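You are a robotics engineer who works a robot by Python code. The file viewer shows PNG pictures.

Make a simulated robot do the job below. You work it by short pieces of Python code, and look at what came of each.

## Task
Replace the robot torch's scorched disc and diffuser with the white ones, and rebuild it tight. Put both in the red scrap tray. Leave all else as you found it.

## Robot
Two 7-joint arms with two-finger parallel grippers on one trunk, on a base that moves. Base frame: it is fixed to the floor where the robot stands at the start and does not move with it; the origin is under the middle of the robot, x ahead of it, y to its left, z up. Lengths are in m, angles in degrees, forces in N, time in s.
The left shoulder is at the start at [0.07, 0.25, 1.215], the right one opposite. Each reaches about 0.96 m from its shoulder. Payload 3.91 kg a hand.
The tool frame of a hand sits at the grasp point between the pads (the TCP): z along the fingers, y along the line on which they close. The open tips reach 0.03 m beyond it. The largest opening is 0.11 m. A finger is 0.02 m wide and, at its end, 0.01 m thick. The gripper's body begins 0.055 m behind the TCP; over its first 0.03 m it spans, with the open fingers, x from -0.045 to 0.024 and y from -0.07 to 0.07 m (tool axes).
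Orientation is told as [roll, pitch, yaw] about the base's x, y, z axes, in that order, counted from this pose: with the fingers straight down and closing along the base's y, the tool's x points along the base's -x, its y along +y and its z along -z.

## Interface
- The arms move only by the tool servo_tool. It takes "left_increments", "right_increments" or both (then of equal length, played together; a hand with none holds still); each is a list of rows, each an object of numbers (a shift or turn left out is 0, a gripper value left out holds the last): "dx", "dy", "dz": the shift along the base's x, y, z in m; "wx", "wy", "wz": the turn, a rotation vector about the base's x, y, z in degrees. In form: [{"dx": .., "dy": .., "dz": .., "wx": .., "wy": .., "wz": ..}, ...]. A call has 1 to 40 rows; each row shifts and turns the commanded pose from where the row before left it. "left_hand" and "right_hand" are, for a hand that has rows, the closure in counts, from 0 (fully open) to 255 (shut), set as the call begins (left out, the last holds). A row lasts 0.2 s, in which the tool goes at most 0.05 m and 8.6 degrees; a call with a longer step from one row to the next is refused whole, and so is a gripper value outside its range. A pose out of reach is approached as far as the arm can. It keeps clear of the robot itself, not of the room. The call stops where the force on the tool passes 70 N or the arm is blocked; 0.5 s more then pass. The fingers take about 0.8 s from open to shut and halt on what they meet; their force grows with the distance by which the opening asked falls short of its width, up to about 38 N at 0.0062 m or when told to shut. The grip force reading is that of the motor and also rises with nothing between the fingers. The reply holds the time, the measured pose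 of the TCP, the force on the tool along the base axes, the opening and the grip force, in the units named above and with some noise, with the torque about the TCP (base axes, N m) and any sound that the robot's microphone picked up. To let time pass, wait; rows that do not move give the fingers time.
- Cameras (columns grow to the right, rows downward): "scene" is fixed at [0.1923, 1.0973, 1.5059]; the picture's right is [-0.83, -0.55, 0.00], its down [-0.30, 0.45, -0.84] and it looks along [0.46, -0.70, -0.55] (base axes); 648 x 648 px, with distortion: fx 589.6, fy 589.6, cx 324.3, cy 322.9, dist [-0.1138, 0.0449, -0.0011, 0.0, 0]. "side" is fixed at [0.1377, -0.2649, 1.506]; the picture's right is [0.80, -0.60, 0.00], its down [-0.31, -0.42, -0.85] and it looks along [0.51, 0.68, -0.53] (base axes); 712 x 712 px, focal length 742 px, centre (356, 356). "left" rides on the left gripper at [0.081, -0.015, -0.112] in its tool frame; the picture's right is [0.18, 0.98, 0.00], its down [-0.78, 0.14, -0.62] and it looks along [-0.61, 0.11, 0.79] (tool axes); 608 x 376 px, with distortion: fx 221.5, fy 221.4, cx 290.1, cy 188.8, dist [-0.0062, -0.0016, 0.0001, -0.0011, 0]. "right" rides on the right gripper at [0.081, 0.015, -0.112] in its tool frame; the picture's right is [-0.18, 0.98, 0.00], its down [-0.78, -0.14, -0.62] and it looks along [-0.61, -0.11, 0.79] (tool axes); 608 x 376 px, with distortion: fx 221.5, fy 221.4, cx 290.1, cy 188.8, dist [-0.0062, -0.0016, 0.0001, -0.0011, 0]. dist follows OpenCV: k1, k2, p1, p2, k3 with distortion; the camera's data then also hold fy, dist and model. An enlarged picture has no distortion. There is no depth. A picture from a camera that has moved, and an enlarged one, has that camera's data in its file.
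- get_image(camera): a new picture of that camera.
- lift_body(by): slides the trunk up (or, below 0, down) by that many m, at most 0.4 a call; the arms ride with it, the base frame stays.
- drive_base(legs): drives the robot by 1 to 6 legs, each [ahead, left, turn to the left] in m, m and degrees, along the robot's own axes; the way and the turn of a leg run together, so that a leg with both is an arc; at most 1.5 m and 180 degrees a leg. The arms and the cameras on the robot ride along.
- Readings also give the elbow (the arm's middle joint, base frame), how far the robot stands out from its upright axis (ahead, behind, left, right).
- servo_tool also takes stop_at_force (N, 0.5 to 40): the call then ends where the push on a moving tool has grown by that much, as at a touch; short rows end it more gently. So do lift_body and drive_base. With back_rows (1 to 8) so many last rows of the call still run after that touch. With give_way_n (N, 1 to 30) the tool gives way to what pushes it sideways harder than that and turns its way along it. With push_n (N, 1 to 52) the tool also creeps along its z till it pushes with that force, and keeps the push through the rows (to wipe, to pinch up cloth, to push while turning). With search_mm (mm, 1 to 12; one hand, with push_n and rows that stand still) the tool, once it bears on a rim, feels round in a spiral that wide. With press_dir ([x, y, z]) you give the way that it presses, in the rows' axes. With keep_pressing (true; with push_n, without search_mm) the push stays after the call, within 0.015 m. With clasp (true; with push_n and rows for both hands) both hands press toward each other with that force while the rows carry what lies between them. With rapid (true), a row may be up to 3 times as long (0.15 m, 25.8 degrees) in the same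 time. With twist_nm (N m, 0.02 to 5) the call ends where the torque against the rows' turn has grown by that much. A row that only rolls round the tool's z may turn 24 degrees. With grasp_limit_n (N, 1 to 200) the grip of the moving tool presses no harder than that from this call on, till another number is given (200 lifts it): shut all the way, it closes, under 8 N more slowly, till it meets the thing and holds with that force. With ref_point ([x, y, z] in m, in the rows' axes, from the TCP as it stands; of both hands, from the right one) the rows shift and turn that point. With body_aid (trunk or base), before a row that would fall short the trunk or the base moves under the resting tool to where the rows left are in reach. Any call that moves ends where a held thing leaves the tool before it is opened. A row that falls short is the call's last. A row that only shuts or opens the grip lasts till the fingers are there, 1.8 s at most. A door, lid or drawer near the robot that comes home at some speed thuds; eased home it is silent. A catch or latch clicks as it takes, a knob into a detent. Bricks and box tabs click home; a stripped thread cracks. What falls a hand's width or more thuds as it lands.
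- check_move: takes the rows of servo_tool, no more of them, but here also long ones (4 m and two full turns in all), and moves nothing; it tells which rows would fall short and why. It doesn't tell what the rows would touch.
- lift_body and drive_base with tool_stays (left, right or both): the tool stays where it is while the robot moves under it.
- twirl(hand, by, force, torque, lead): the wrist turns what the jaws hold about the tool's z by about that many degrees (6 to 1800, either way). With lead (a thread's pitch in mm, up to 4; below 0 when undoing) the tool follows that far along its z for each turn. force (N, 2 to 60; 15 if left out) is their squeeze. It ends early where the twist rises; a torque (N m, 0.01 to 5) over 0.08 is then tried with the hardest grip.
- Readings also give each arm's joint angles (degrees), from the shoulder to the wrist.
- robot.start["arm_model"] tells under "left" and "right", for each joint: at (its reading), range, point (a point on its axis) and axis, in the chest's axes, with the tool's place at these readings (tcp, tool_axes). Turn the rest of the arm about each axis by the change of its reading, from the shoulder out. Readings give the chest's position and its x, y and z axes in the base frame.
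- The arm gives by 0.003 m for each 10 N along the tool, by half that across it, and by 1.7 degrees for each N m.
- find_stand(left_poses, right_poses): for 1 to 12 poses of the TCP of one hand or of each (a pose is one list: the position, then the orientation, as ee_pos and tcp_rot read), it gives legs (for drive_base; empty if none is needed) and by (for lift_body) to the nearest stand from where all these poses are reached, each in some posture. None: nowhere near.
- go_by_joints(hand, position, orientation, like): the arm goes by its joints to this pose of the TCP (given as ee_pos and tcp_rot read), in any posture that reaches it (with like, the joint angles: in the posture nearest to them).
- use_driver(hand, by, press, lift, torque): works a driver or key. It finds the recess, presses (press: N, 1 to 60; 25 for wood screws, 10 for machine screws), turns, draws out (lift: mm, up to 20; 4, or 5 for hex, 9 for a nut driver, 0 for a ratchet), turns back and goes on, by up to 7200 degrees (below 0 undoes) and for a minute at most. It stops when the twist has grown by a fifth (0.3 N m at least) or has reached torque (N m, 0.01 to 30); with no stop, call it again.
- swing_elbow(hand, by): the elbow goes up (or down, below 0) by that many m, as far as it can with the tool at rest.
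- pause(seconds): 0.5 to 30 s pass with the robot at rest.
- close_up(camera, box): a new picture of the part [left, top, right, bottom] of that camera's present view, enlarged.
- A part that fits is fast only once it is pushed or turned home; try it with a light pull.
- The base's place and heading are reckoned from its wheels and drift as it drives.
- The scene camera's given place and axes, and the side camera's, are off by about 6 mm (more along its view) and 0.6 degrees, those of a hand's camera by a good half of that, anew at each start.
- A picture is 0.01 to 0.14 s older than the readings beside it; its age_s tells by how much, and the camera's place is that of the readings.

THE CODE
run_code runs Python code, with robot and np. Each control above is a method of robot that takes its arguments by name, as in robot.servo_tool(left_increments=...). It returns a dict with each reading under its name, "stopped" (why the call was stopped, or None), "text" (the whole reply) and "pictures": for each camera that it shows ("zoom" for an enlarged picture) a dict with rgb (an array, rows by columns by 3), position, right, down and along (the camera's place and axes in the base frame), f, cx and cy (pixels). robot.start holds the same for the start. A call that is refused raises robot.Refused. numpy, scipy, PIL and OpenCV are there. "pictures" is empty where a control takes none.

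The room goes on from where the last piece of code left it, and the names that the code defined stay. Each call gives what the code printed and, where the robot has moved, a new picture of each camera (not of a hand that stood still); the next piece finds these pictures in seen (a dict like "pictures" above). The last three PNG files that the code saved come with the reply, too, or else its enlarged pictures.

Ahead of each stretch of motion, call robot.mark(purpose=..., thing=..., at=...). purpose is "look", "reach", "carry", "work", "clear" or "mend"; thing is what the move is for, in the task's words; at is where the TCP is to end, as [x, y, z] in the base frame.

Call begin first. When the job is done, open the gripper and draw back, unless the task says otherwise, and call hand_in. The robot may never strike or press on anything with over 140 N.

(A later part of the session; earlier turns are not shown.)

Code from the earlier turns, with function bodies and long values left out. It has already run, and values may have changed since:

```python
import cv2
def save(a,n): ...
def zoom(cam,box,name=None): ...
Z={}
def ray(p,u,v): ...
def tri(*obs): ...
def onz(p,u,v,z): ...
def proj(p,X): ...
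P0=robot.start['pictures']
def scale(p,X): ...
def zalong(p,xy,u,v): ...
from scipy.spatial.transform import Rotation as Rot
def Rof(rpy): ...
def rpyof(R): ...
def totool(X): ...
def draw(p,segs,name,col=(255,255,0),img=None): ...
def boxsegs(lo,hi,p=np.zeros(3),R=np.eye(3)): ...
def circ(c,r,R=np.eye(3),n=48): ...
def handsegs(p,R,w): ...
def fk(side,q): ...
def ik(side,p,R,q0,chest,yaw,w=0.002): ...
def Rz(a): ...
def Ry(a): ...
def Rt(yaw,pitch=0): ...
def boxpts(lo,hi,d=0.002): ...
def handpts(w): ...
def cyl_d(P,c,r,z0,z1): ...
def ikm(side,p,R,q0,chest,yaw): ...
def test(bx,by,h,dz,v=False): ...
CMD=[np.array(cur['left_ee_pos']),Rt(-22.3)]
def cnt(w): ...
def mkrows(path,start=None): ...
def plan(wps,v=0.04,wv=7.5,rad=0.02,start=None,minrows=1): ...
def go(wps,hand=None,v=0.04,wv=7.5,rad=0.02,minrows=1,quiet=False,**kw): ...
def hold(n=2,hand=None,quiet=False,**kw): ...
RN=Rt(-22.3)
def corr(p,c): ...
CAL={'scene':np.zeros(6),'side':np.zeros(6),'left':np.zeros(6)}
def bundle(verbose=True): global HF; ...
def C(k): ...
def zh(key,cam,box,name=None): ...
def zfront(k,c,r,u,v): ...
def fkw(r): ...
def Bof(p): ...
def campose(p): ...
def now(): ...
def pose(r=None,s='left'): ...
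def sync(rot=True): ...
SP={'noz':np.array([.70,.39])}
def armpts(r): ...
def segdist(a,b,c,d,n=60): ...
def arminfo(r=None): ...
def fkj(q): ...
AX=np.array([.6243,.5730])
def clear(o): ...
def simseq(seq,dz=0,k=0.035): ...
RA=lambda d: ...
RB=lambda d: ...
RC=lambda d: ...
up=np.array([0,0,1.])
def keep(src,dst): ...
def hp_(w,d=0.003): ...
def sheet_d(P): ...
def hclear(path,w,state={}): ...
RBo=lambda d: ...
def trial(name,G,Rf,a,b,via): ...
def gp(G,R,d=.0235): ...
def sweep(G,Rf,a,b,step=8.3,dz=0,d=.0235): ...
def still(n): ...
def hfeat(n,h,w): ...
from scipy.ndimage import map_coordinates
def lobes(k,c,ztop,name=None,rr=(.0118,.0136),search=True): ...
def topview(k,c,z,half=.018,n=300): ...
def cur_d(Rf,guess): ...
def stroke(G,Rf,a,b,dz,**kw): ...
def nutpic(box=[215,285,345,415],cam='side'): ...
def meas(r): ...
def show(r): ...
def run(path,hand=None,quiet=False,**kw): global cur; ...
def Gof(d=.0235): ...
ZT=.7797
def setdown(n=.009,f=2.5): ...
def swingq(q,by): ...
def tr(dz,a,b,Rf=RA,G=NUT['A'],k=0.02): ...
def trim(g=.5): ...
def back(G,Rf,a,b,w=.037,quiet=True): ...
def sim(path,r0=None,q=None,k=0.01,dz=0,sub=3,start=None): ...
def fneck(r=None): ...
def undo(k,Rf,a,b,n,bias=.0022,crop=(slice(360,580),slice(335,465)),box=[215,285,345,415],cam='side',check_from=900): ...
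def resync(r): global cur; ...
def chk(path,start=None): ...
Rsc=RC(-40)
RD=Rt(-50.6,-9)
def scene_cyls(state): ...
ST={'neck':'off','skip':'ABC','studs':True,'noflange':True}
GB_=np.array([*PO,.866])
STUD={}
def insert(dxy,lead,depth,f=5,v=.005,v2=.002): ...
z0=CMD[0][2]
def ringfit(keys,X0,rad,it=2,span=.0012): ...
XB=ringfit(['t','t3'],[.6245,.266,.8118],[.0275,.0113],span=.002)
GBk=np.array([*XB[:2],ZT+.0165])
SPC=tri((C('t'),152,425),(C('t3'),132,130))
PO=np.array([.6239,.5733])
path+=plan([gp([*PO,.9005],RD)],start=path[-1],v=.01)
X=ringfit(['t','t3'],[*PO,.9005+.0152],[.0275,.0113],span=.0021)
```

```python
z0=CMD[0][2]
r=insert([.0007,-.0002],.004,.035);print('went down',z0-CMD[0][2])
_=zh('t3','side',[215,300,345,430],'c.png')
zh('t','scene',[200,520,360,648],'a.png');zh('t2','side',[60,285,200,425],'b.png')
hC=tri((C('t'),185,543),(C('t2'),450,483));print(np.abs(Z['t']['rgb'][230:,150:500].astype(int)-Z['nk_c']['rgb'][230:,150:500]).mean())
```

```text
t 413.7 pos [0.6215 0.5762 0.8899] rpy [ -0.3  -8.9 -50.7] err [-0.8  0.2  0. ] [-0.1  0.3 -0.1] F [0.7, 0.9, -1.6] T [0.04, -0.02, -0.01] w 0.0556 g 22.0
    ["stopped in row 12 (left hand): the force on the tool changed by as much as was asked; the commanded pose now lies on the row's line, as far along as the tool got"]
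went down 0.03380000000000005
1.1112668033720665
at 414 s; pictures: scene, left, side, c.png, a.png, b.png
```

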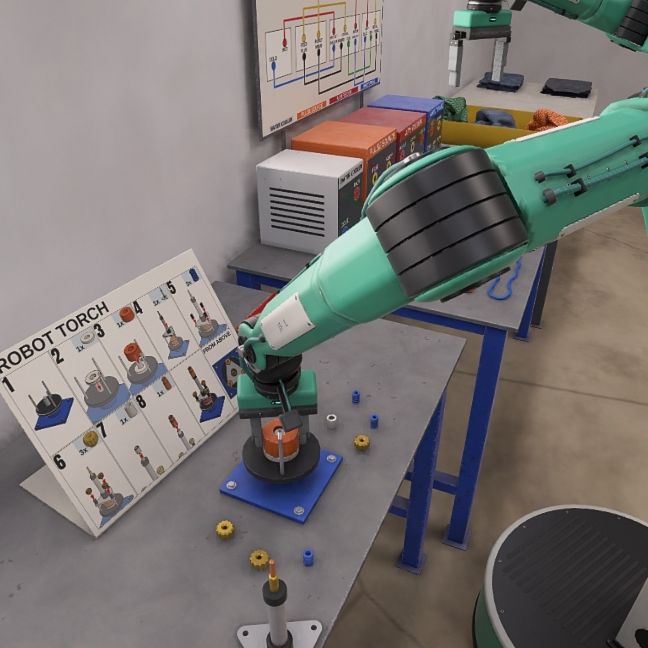

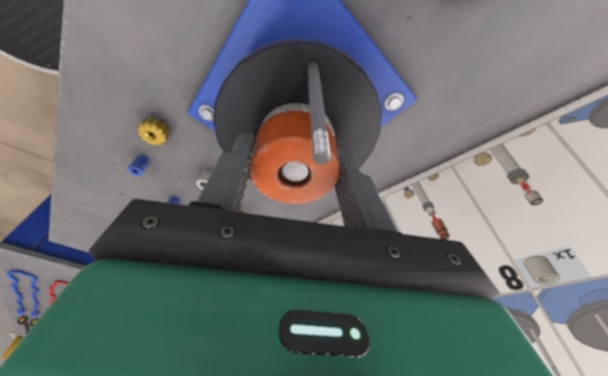

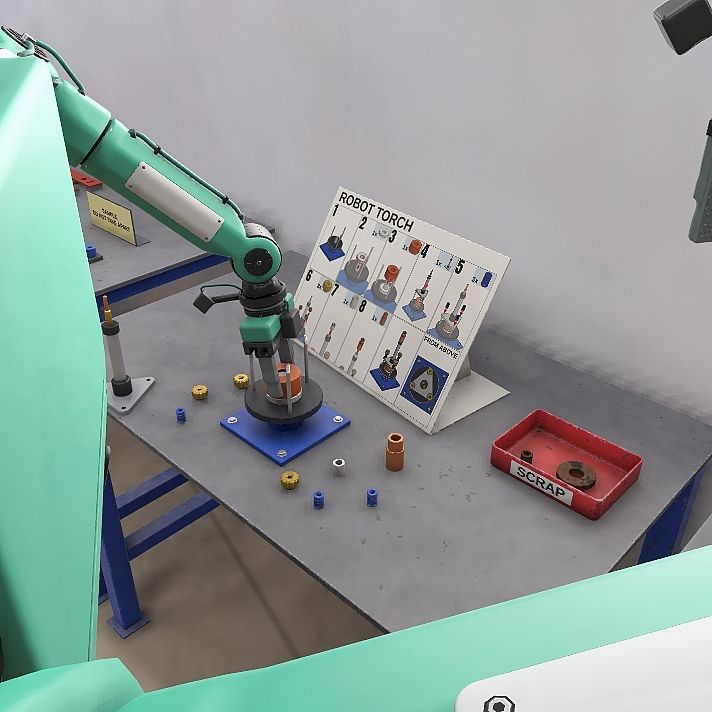

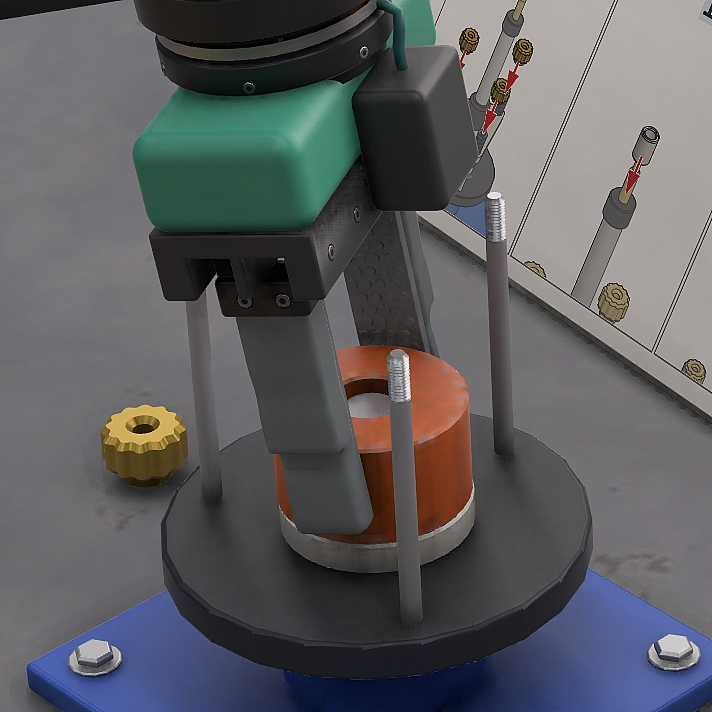

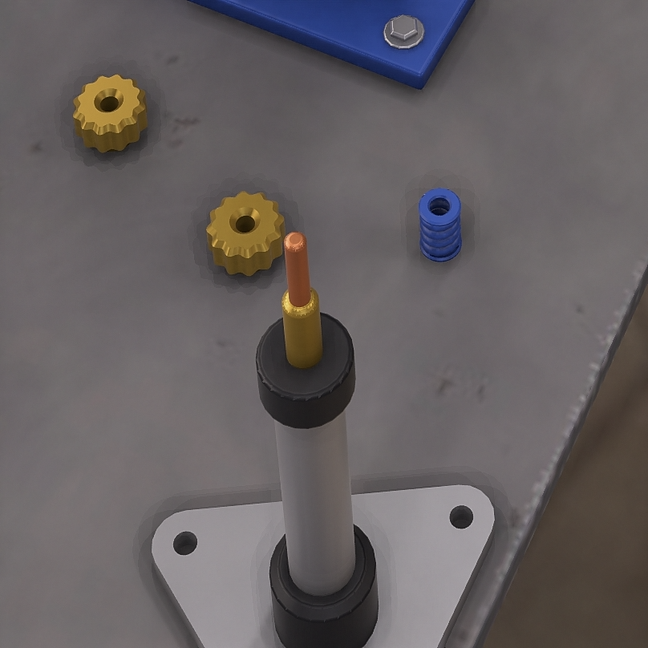

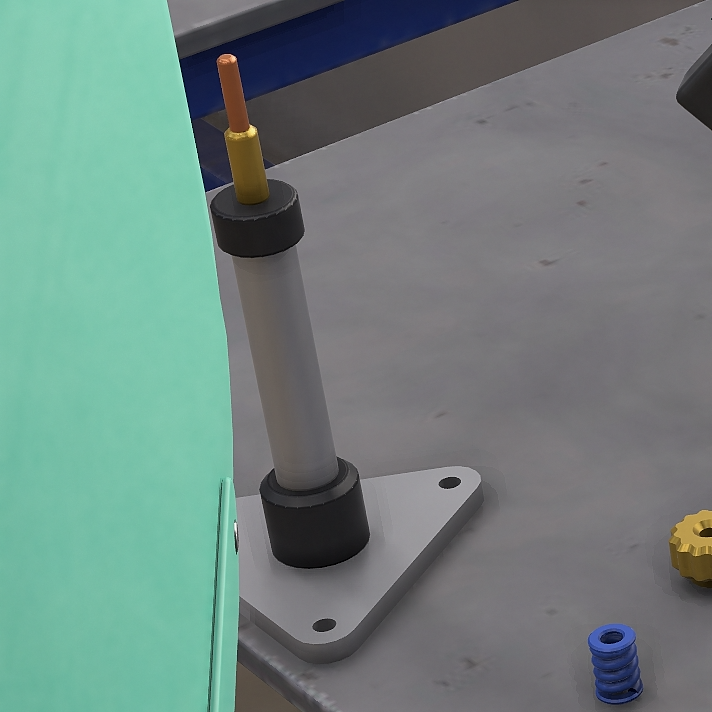

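```python
NK=SP['neck'];G=Gof()
path=[gp(G-up*.0005,RD)]*2+plan([gp([*PO,.965],RD),([.52,.72,1.025],Rt(-30,-2)),([*NK,1.03],RN),([*NK,.99],RN)],rad=.015);chk(path+[(np.array([*NK,.928]),RN)])
print(clear(sim(path)),hclear(path[2:],.068,ST))
robot.mark(purpose="reach",thing="torch neck with its plate",at=[*map(float,NK),.928])
r=run(path,hand=cnt(.068));trim(.4);arminfo()
zh('t2','left',[200,50,390,200],'a.png');print(proj(C('t2'),[*NK,.9698]))
```

```text
every row is in reach
((np.float64(0.148), 'fore', 'neck', 14), 'margin 18', 'err 0.0', 'end q', array([  75,  126, -111,   91,   99,  -57,  -39]), array([0.15, 0.7 , 1.38])) (0.0105, 'fing', 'studB', 0.0)
t 417.4 pos [0.4458 0.8107 0.99  ] rpy [ -0.2   0.1 -22.7] err [-2.  -0.6  0. ] [-0.2  0.2 -0.4] F [0.3, 0.0, -0.4] T [0.0, 0.0, 0.01] w 0.0686 g 0.0
q [80.2, 127.9, -111.4, 91.7, 95.9, -60.9, -39.2] elbow [0.1385, 0.7, 1.3608] chest z 1.3282 forearm-neck 0.32
[[309.0811 286.9586]]
at 417 s; pictures: scene, left, side, a.png
```

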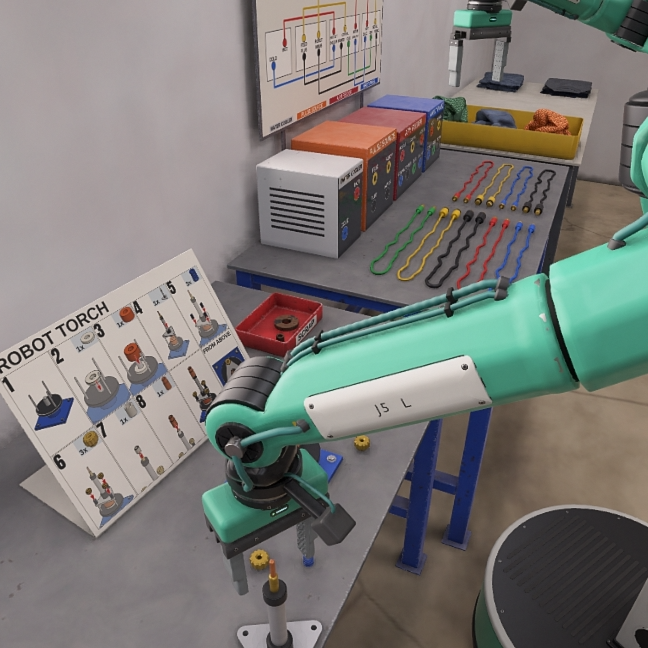

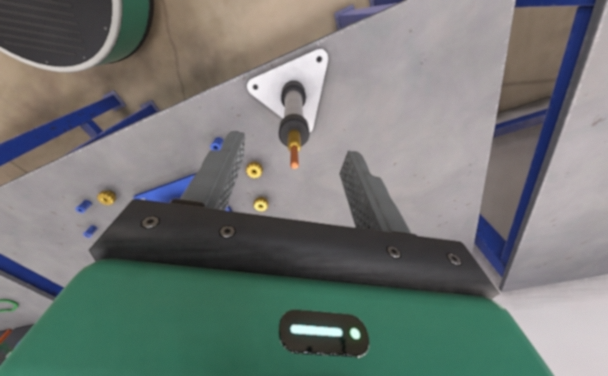

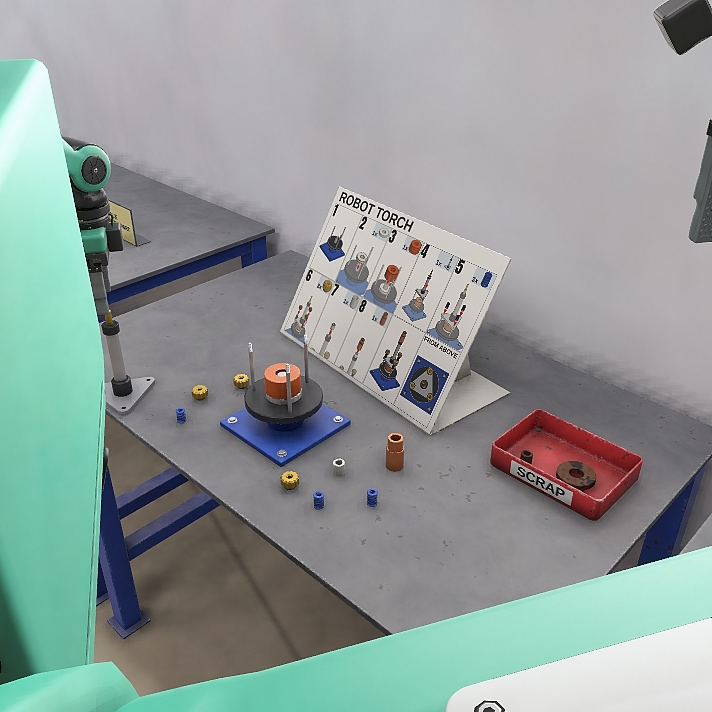

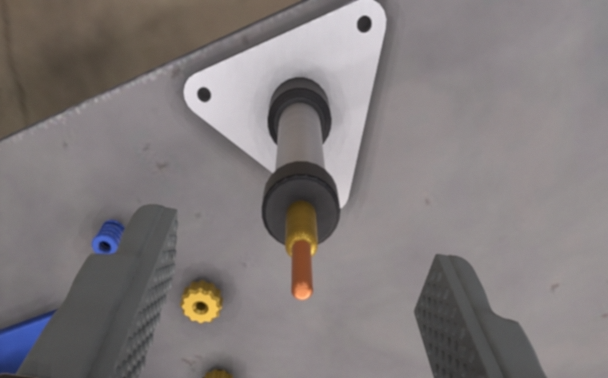

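```python
CMD[1]=Rot.from_rotvec([-.12,.18,-.22],degrees=True).as_matrix()@CMD[1]
r=go([([*NK,.928],RN)],hand=cnt(.040),v=.014)
zh('t2','left',[200,20,390,150],'a.png')
save(np.uint8(Z['t2']['rgb']*.5+Z['pl2l']['rgb']*.5),'b.png')
```

```text
t 419.0 pos [0.4476 0.8123 0.9271] rpy [  0.2  -0.1 -22.2] err [-0.3  1.  -0.9] [ 0.2 -0.1  0.1] F [0.2, 0.6, -0.4] T [0.02, -0.01, -0.01] w 0.0403 g 0.1
at 419 s; pictures: scene, left, side, a.png, b.png
```

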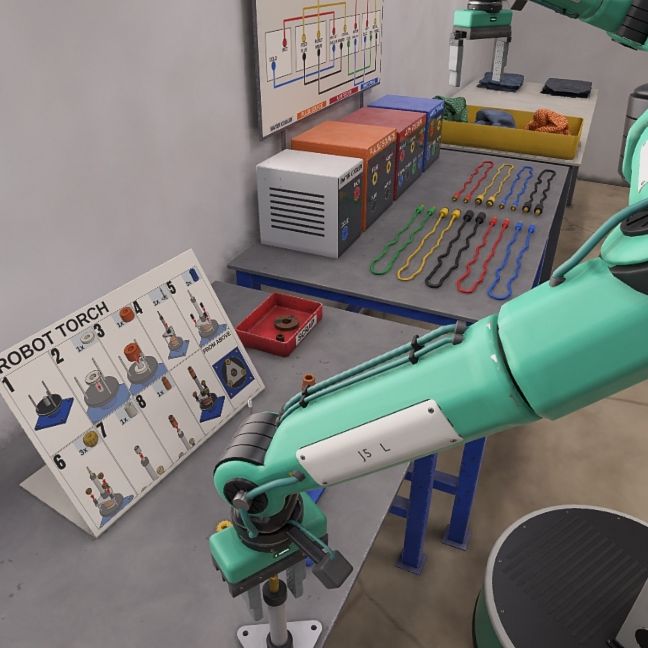

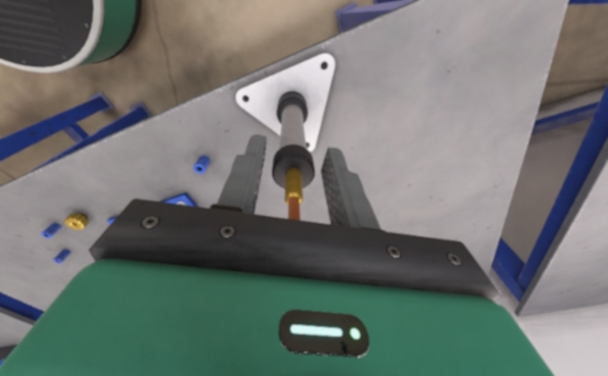

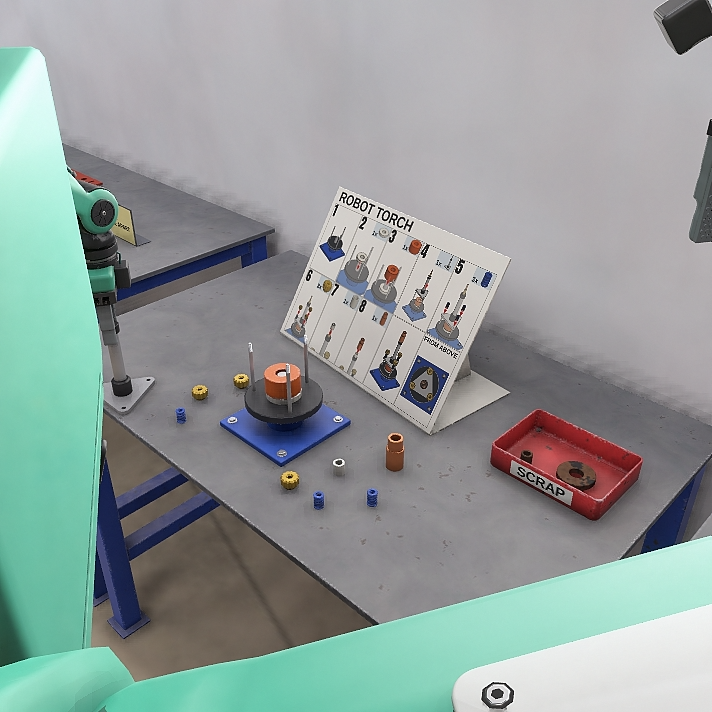

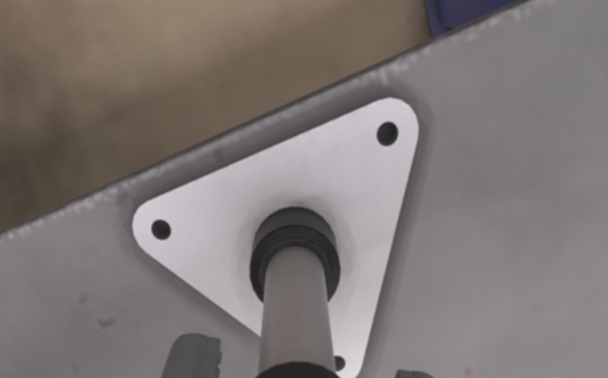

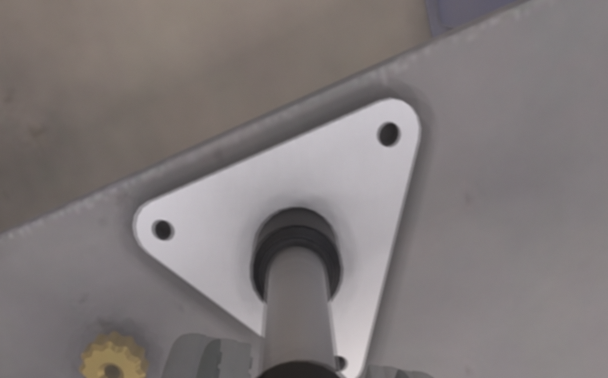

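```python
r=run([(CMD[0]+[-.0003,-.0009,.0003],RN)]*3,hand=255,grasp_limit_n=200)
robot.mark(purpose="carry",thing="torch neck with its plate",at=[*map(float,AX),1.03])
AX2=np.array([.6240,.5733])
path=[(CMD[0]+up*.006,RN)]+plan([([*NK,1.0],RN),([.50,.745,1.095],RN),([*AX2,1.102],RN)],v=.028,rad=.025,start=(CMD[0]+up*.006,RN))
path+=plan([([*AX2,1.082],RN)],start=path[-1],v=.007);chk(path);print(np.array([p for p,_ in path[-12:]]))
r=run(path)
zh('t2','left',[200,20,390,150],'a.png');zh('t3','side',[230,310,340,420],'b.png');_=zh('t','scene',[230,375,335,480],'c.png')
```

```text
t 420.0 pos [0.4476 0.8113 0.9272] rpy [  0.2  -0.1 -22.3] err [ 0.1  0.9 -1.1] [ 0.2 -0.2 -0. ] F [-1.2, 0.3, 0.5] T [0.07, -0.03, -0.02] w 0.0263 g 38.0
every row is in reach
[[0.5407 0.6886 1.0973]
 [0.557  0.666  1.0982]
 [0.5734 0.6434 1.0991]
 [0.5897 0.6208 1.1001]
 [0.606  0.5982 1.101 ]
 [0.6183 0.5812 1.1017]
 [0.624  0.5733 1.102 ]
 [0.624  0.5733 1.0991]
 [0.624  0.5733 1.094 ]
 [0.624  0.5733 1.0883]
 [0.624  0.5733 1.084 ]
 [0.624  0.5733 1.082 ]]
t 424.8 pos [0.6249 0.5738 1.0804] rpy [ -0.1  -0.2 -22.3] err [ 0.9  0.5 -1.6] [-0.2 -0.2 -0. ] F [-0.3, 0.9, -4.6] T [0.02, 0.04, -0.03] w 0.0263 g 37.9
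at 425 s; pictures: scene, left, side, a.png, b.png, c.png
```

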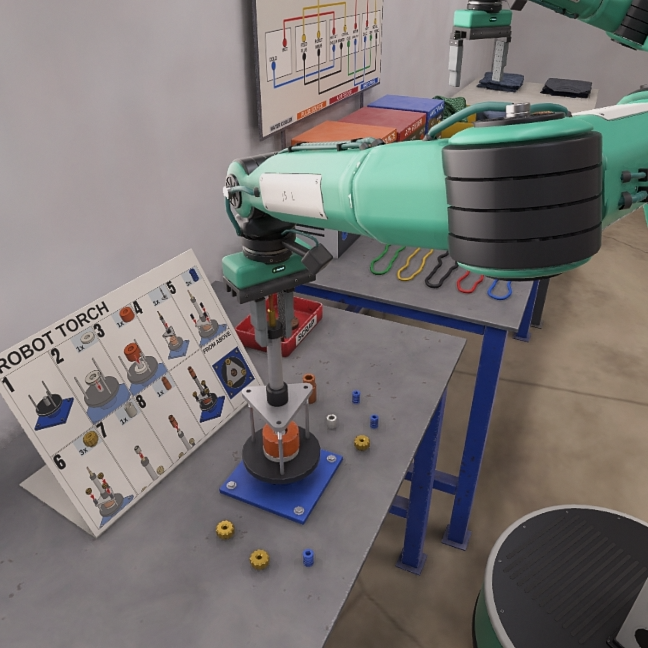

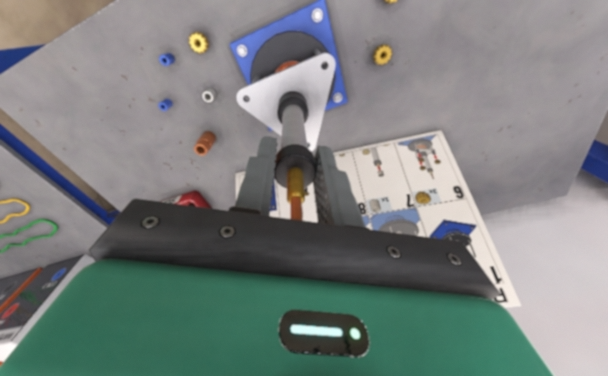

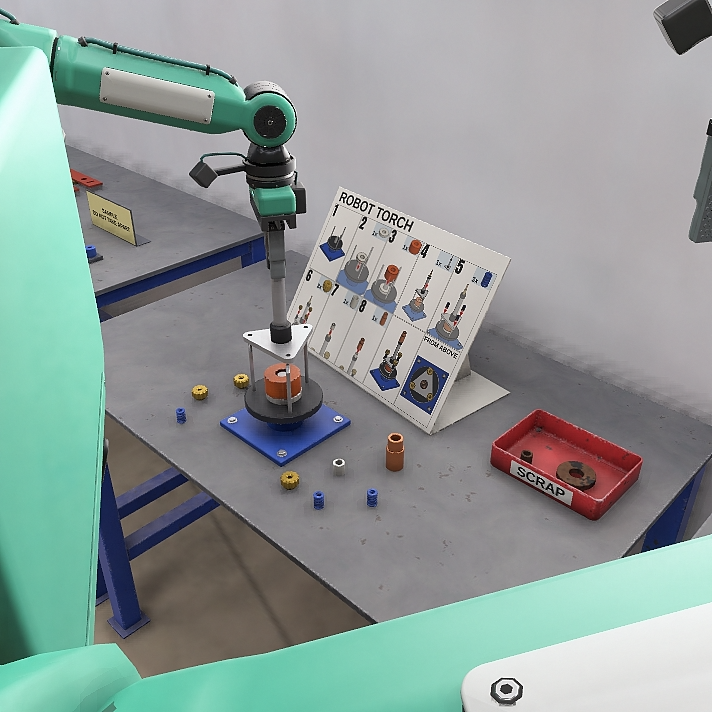

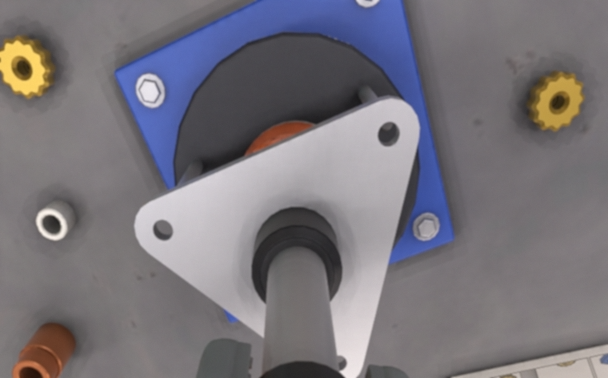

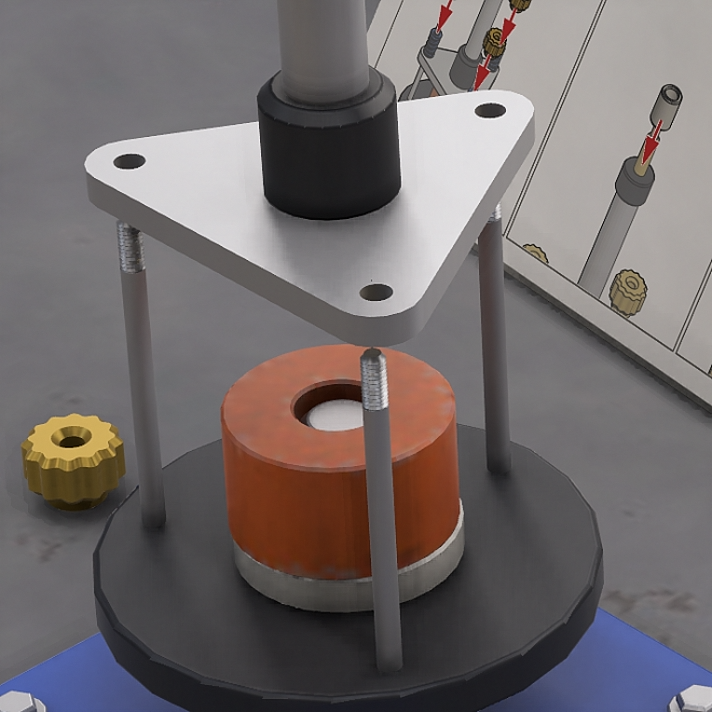

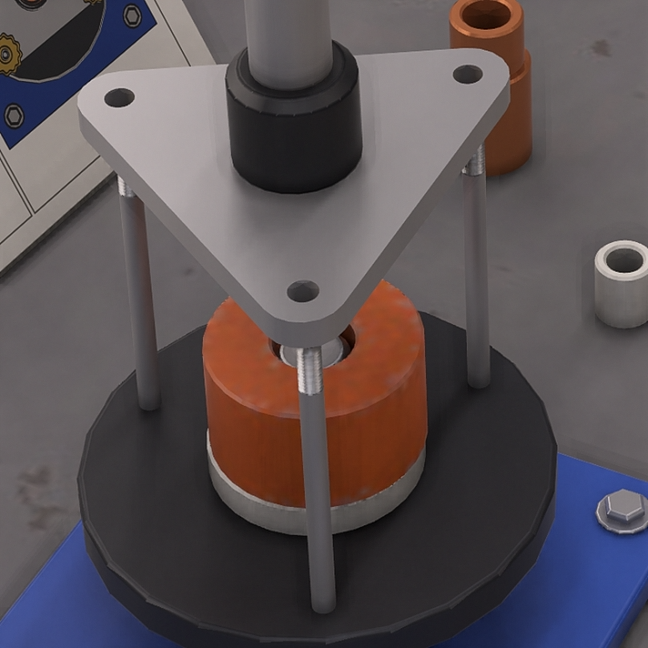

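```python
D=[]
for n,a,b in (('A',(303,291),(129,161)),('B',(467.5,74),(376,292)),('C',(119,97),(490,110))):
    X,e=tri((C('t'),*a),(C('t3'),*b));D.append(X-STUD[n]);print(n,X,e,(X-STUD[n])*1000)
print(np.mean(D,0)*1000)
```

```text
A [0.5935 0.6115 0.9419] [0.05, 0.05] [ 1.3354 -0.5893 15.0578]
B [0.6075 0.526  0.9427] [0.01, 0.01] [ 1.4956 -0.4873 15.7373]
C [0.6748 0.5808 0.9421] [0.11, 0.11] [ 1.2734 -0.3471 15.2181]
[ 1.3681 -0.4745 15.3377]
at 425 s; pictures: none, as the robot has not moved
```

```python
z0=CMD[0][2]
r=insert([-.0013,.0004],.004,.052,f=6,v=.004);print('went down',z0-CMD[0][2])
zh('t3','side',[225,325,345,445],'b.png');_=zh('t','scene',[225,380,335,490],'c.png')
```

```text
t 429.0 pos [0.6239 0.575  1.0292] rpy [ -0.1  -0.1 -22.3] err [ 1.2  1.3 -0. ] [-0.1 -0.  -0. ] F [0.1, 0.6, -5.5] T [0.01, -0.01, 0.01] w 0.0263 g 37.9
    ["stopped in row 18 (left hand): the force on the tool changed by as much as was asked; the commanded pose now lies on the row's line, as far along as the tool got"]
went down 0.052750000000000075
at 429 s; pictures: scene, left, side, b.png, c.png
```

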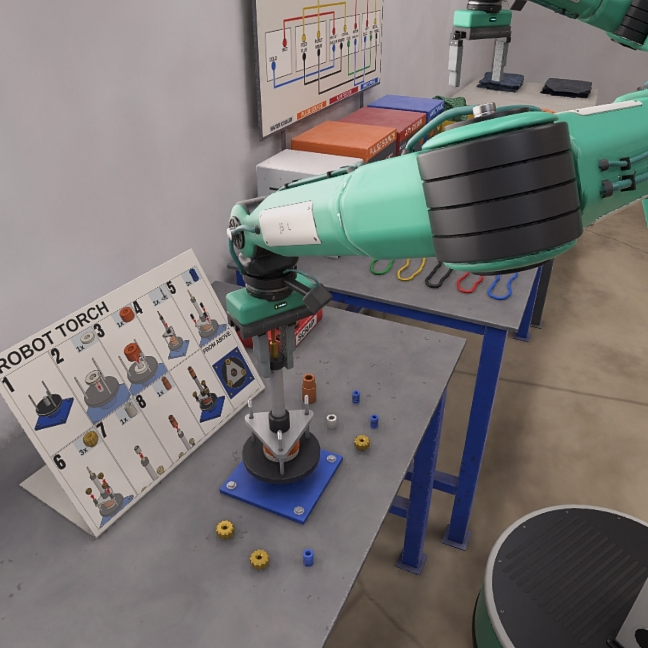

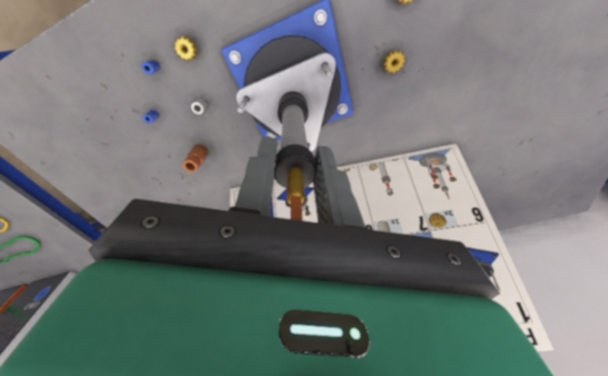

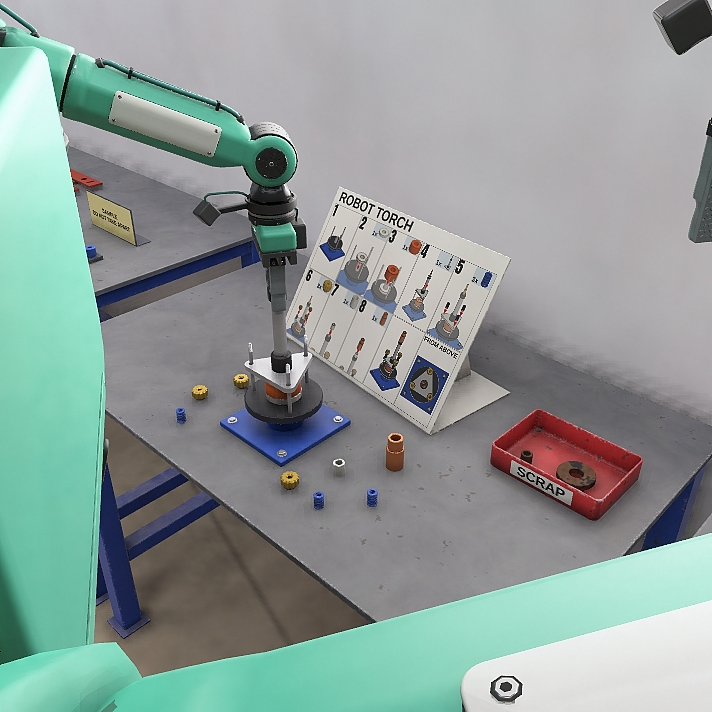

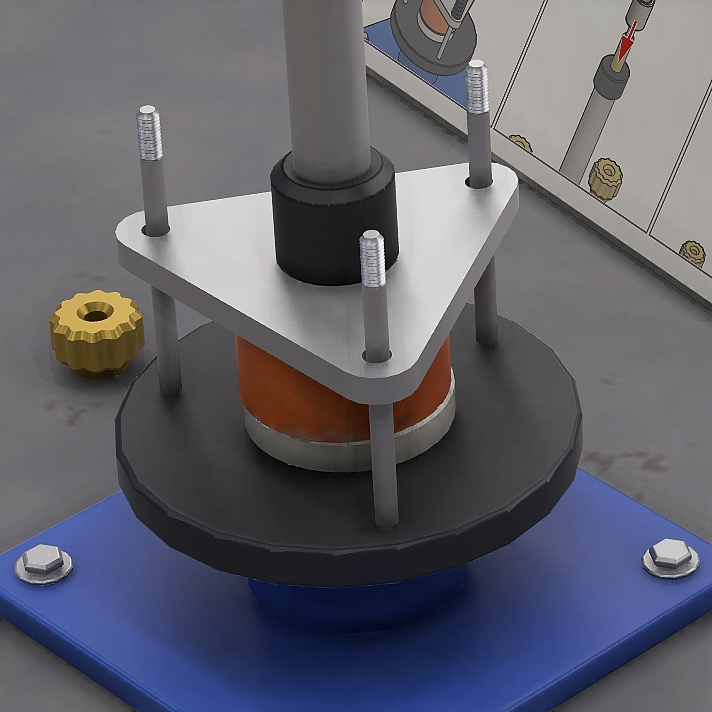

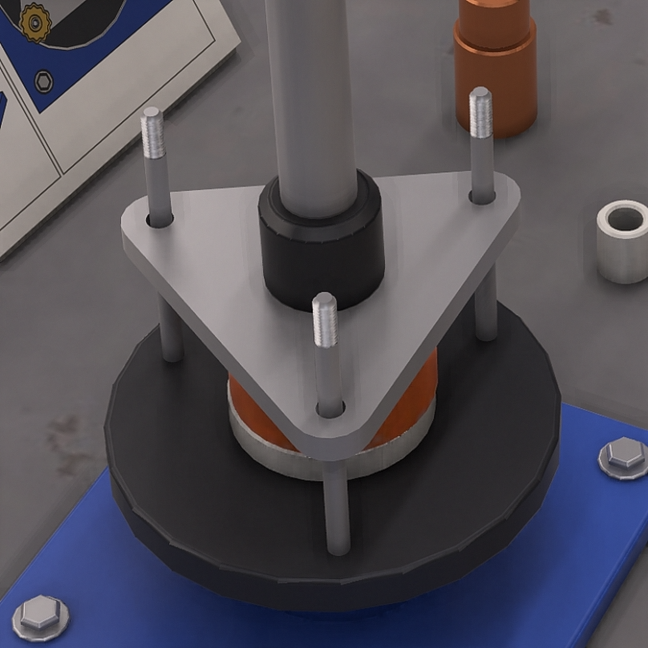

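```python
OBST={'neck':([*AX,.89],[*AX,1.072],.012)}
def locate(X0,rad,views=('scene','side'),span=.0015,name=None):
    keys=[]
    for cam in views:
        u,v=proj(corr(P0[cam],CAL[cam]),X0)[0];h=55
        u=min(max(u,h),P0[cam]['rgb'].shape[1]-h);v=min(max(v,h),P0[cam]['rgb'].shape[0]-h)
        zh('L'+cam,cam,[u-h,v-h,u+h,v+h]);keys.append('L'+cam)
    X=ringfit(keys,X0,rad,it=3,span=span);ims=[]
    for k in keys:
        im=draw(C(k),[circ(X,r_) for r_ in rad],None);u,v=proj(C(k),X)[0].astype(int);h=int(max(rad)/scale(C(k),X))+50
        ims.append(cv2.resize(cv2.getRectSubPix(im,(2*h,2*h+40),(float(u),float(v+20))),(400,int(400*(2*h+40)/(2*h))))[:440])
    hmin=min(i.shape[0] for i in ims)
    if name: save(np.hstack([i[:hmin] for i in ims]),name)
    return X
XS={}
XS['C']=locate([.6235,.3454,.8016],[.0068,.004],name='a.png');XS['B']=locate([.5603,.3863,.8016],[.0068,.004],name='b.png');print(XS)
Rp=RC(-55);Gs=np.array([*XS['C'][:2],ZT+.0145]);CMD[0]=CMD[0]+[.0006,.0006,0]
p0=CMD[0]-up*.001
path=[(p0,RN)]*2+plan([(p0+up*.095,RN),([.63,.47,1.10],Rt(-28,6)),gp(Gs+up*.07,Rp),gp(Gs+up*.03,Rp)],rad=.02,start=(p0,RN))
path+=plan([gp(Gs,Rp)],start=path[-1],v=.01);chk(path)
SN={'skip':'ABC','studs':True,'extra':[('noz',(.701,.389),.0135,.78,.834)]}
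print(clear(sim(path)),hclear(path[4:],.036,SN))
robot.mark(purpose="reach",thing="spring for the rear stud",at=list(map(float,path[-1][0])))
r=run(path,hand=cnt(.036));arminfo()
_=zh('t2','left',[210,70,380,190],'c.png')
```

```text
{'C': array([0.6236, 0.3455, 0.8013]), 'B': array([0.5606, 0.3861, 0.8015])}
every row is in reach
((np.float64(0.068), 'elbow', 'neck', 20), 'margin 20', 'err 0.1', 'end q', array([ 48,  54, -85,  86,  72, -90,  11]), array([0.52, 0.53, 1.17])) (0.0141, 'fing', 'tip', 0.5)
t 433.8 pos [0.6312 0.3367 0.8147] rpy [  0.   29.8 -45.9] err [-0.5 -0.3  0.1] [-0.1 -0.1  0.1] F [-0.3, 0.4, -0.5] T [-0.01, -0.02, -0.02] w 0.0359 g 0.0
q [53.6, 55.3, -92.5, 87.1, 75.5, -86.2, 12.8] elbow [0.5271, 0.5273, 1.1873] chest z 1.3336 forearm-neck 0.138
at 434 s; pictures: scene, left, side, a.png, b.png, c.png
```

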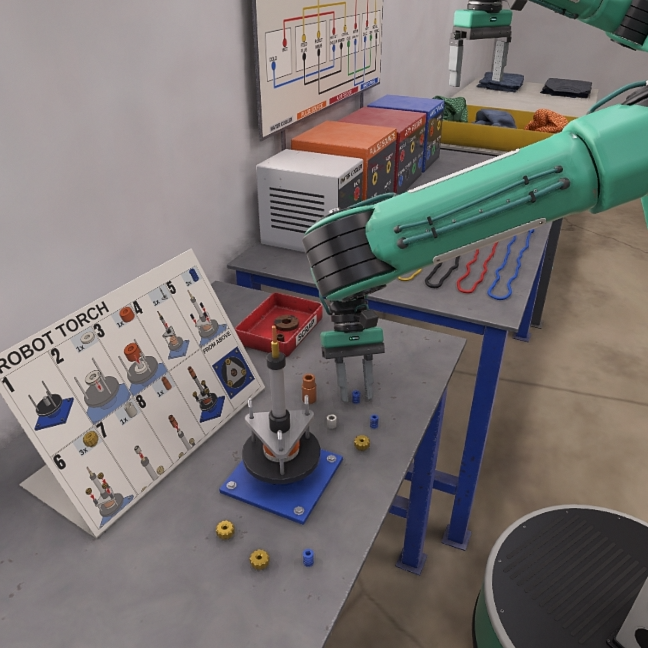

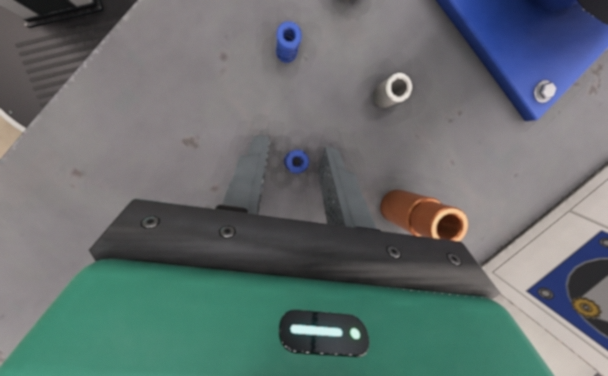

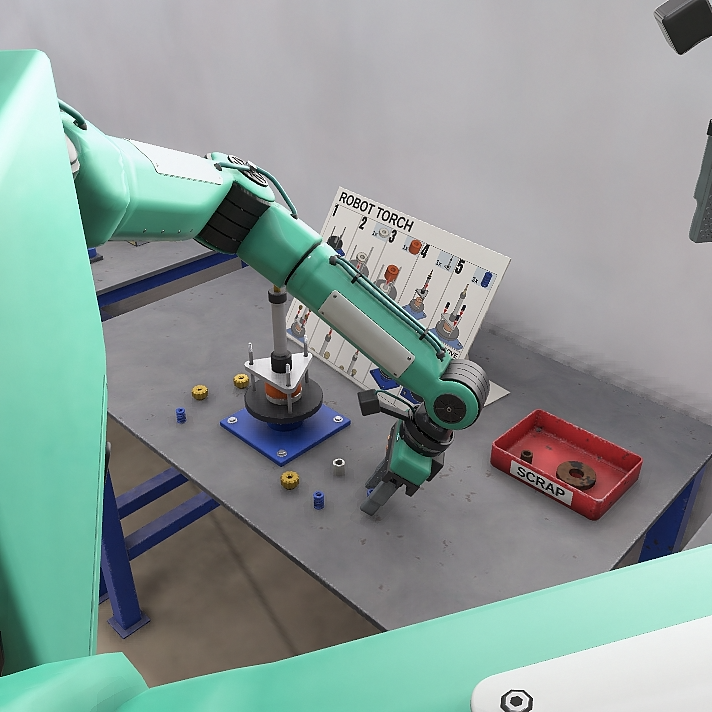

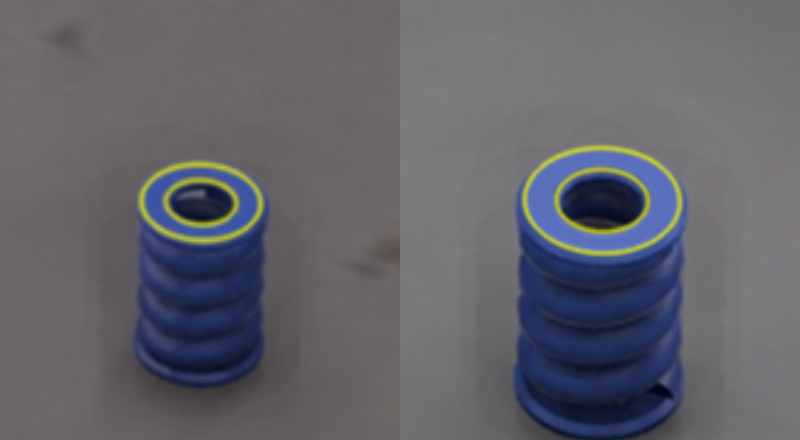

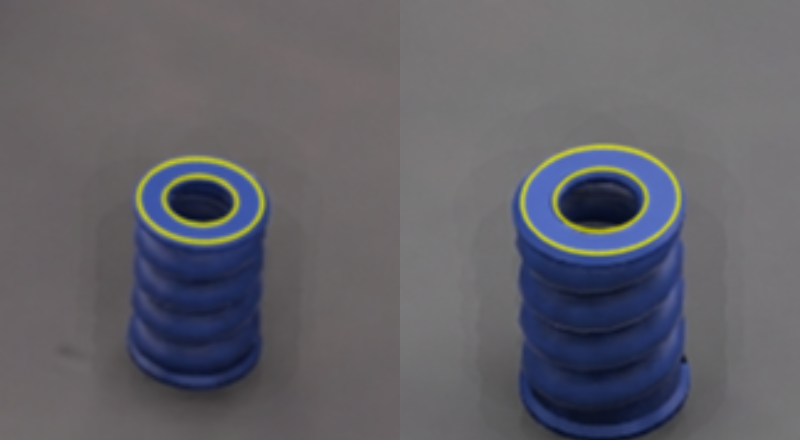

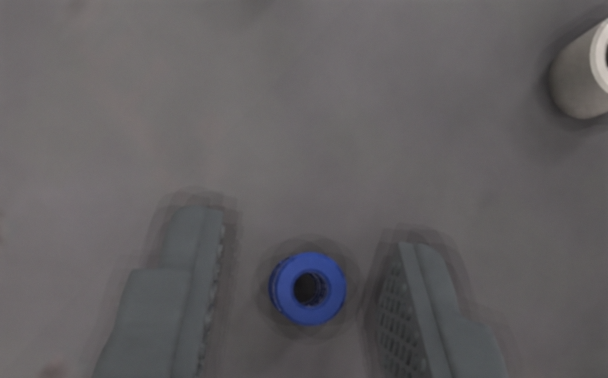

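```python
r=hold(3,hand=255,grasp_limit_n=18)
SPR={k:np.array([*STUD[k][:2],.9045]) for k in 'ABC'}
path=plan([gp(Gs+up*.06,Rp),gp([.675,.48,.955],Rsc),gp(SPR['C']+up*.065,Rsc)],v=.035,rad=.015)
path+=plan([gp(SPR['C']+up*.042,Rsc)],start=path[-1],v=.008);chk(path)
c=clear(sim(path+[gp(SPR['C'],Rsc)]));print(c,hclear(path,.014,SN))
assert c[0][0]>.012
robot.mark(purpose="carry",thing="spring for the rear stud",at=list(map(float,gp(SPR['C'],Rsc)[0])))
r=run(path);arminfo()
zh('t2','left',[260,135,335,185],'a.png');_=zh('t','scene',[195,340,305,450],'b.png')
```

```text
t 435.8 pos [0.6316 0.3377 0.8147] rpy [ -0.1  29.9 -45.9] err [-0.1  0.7  0.1] [-0.1 -0.1  0.1] F [0.8, -0.7, 0.0] T [0.0, -0.03, 0.0] w 0.0133 g 15.3
every row is in reach
((np.float64(0.024), 'fore', 'neck', 16), 'margin 16', 'err 0.0', 'end q', array([ 52,  76, -80,  76,  83, -91,  -8]), array([0.46, 0.63, 1.27])) (0.0107, 'fing', 'studC', 15.0)
t 439.3 pos [0.6839 0.5753 0.9672] rpy [  0.1  29.9 -30.9] err [0.3 0.3 0.3] [ 0.  -0.1  0.1] F [0.2, -0.3, 0.1] T [-0.01, 0.01, -0.02] w 0.0133 g 15.5
q [61.9, 80.1, -87.2, 81.3, 85.1, -94.3, -6.5] elbow [0.447, 0.6412, 1.2938] chest z 1.3331 forearm-neck 0.118
at 439 s; pictures: scene, left, side, a.png, b.png
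```

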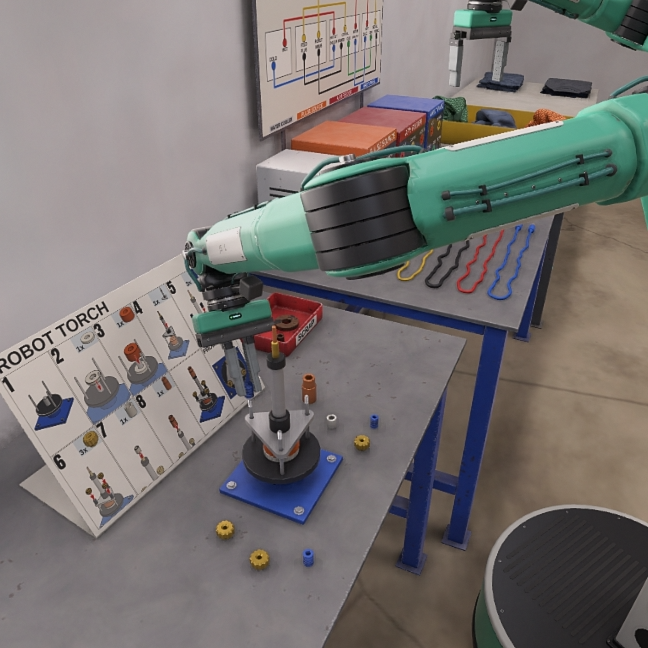

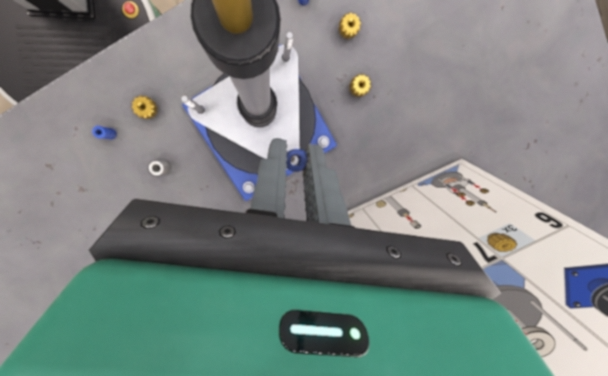

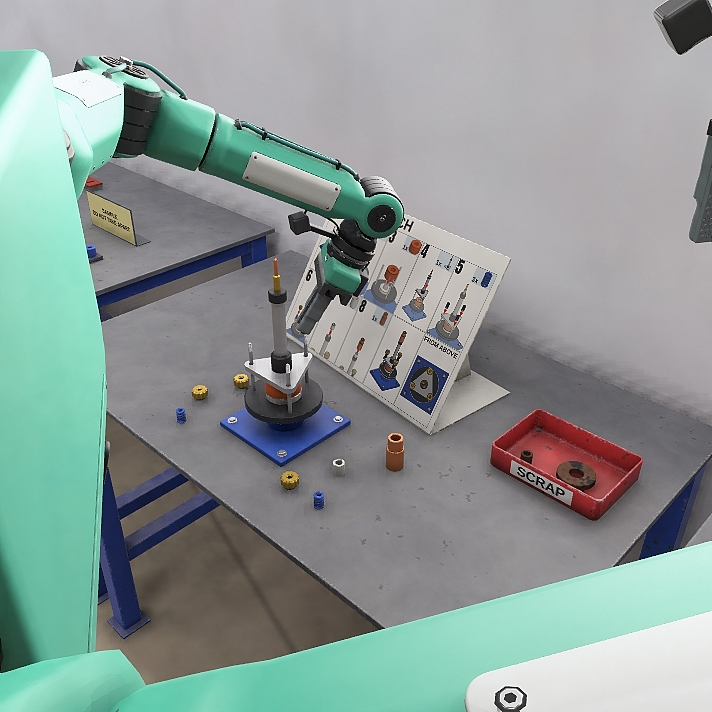

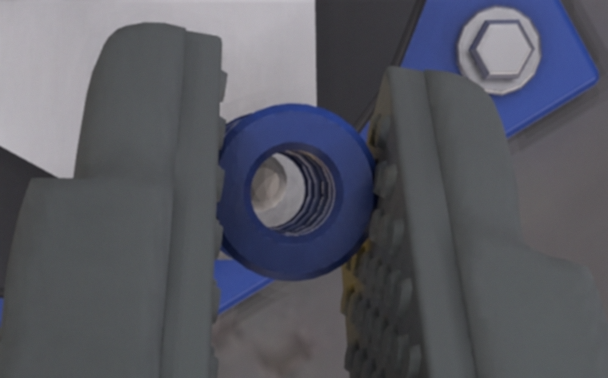

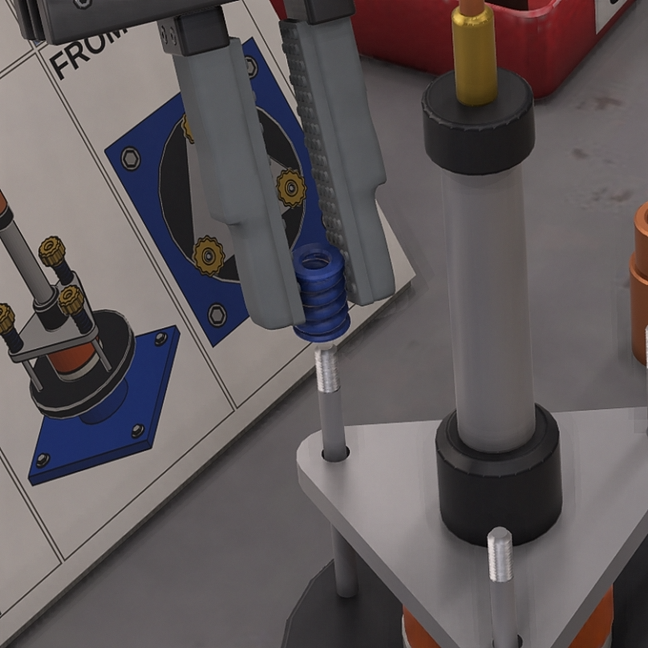

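```python
def offs(k,part_uv,zpart,stud_uv,zstud=.9269):
    a=onz(C(k),*part_uv,zpart);b=onz(C(k),*stud_uv,zstud);return (a-b)[:2]*1000,a,b
zt=.9465+.0073
print(offs('t2',(294,192),zt,(263,186)))
X=ringfit(['t'],[*STUD['C'][:2],zt],[.0068,.004],it=3,span=.002);print((X-STUD['C'])*1000)
print(tri((C('t'),319,260),(C('t2'),294,192)),STUD['C'])
```

```text
(array([ 0.1712, -0.0214]), array([0.675 , 0.5821, 0.9538]), array([0.6748, 0.5821, 0.9269]))
[ 1.5556 -1.4074 26.9299]
(array([0.6741, 0.5813, 0.9551]), [1.07, 1.07]) [0.6735 0.5811 0.9269]
at 439 s; pictures: none, as the robot has not moved
```

```python
z0=CMD[0][2]
r=insert([-.0001,0],.003,.0425,f=3,v=.004);print('went down',z0-CMD[0][2]);arminfo()
zh('t2','left',[210,70,380,190],'a.png');_=zh('t','scene',[195,355,305,465],'b.png')
XS['B']=locate(XS['B'],[.0068,.004],name='c.png');print(XS['B'])
```

```text
t 441.5 pos [0.6828 0.5747 0.9465] rpy [  0.1  29.9 -30.9] err [-0.7 -0.3 -0. ] [ 0.  -0.2  0.1] F [0.8, -1.6, 1.8] T [0.02, -0.04, -0.03] w 0.0133 g 15.0
    ["stopped in row 8 (left hand): the force on the tool changed by as much as was asked; the commanded pose now lies on the row's line, as far along as the tool got"]
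went down 0.020299999999999985
q [60.1, 78.8, -87.5, 79.8, 85.0, -92.1, -6.6] elbow [0.4505, 0.6366, 1.2834] chest z 1.3331 forearm-neck 0.105
[0.5606 0.3861 0.8015]
at 441 s; pictures: scene, left, side, a.png, b.png, c.png
```

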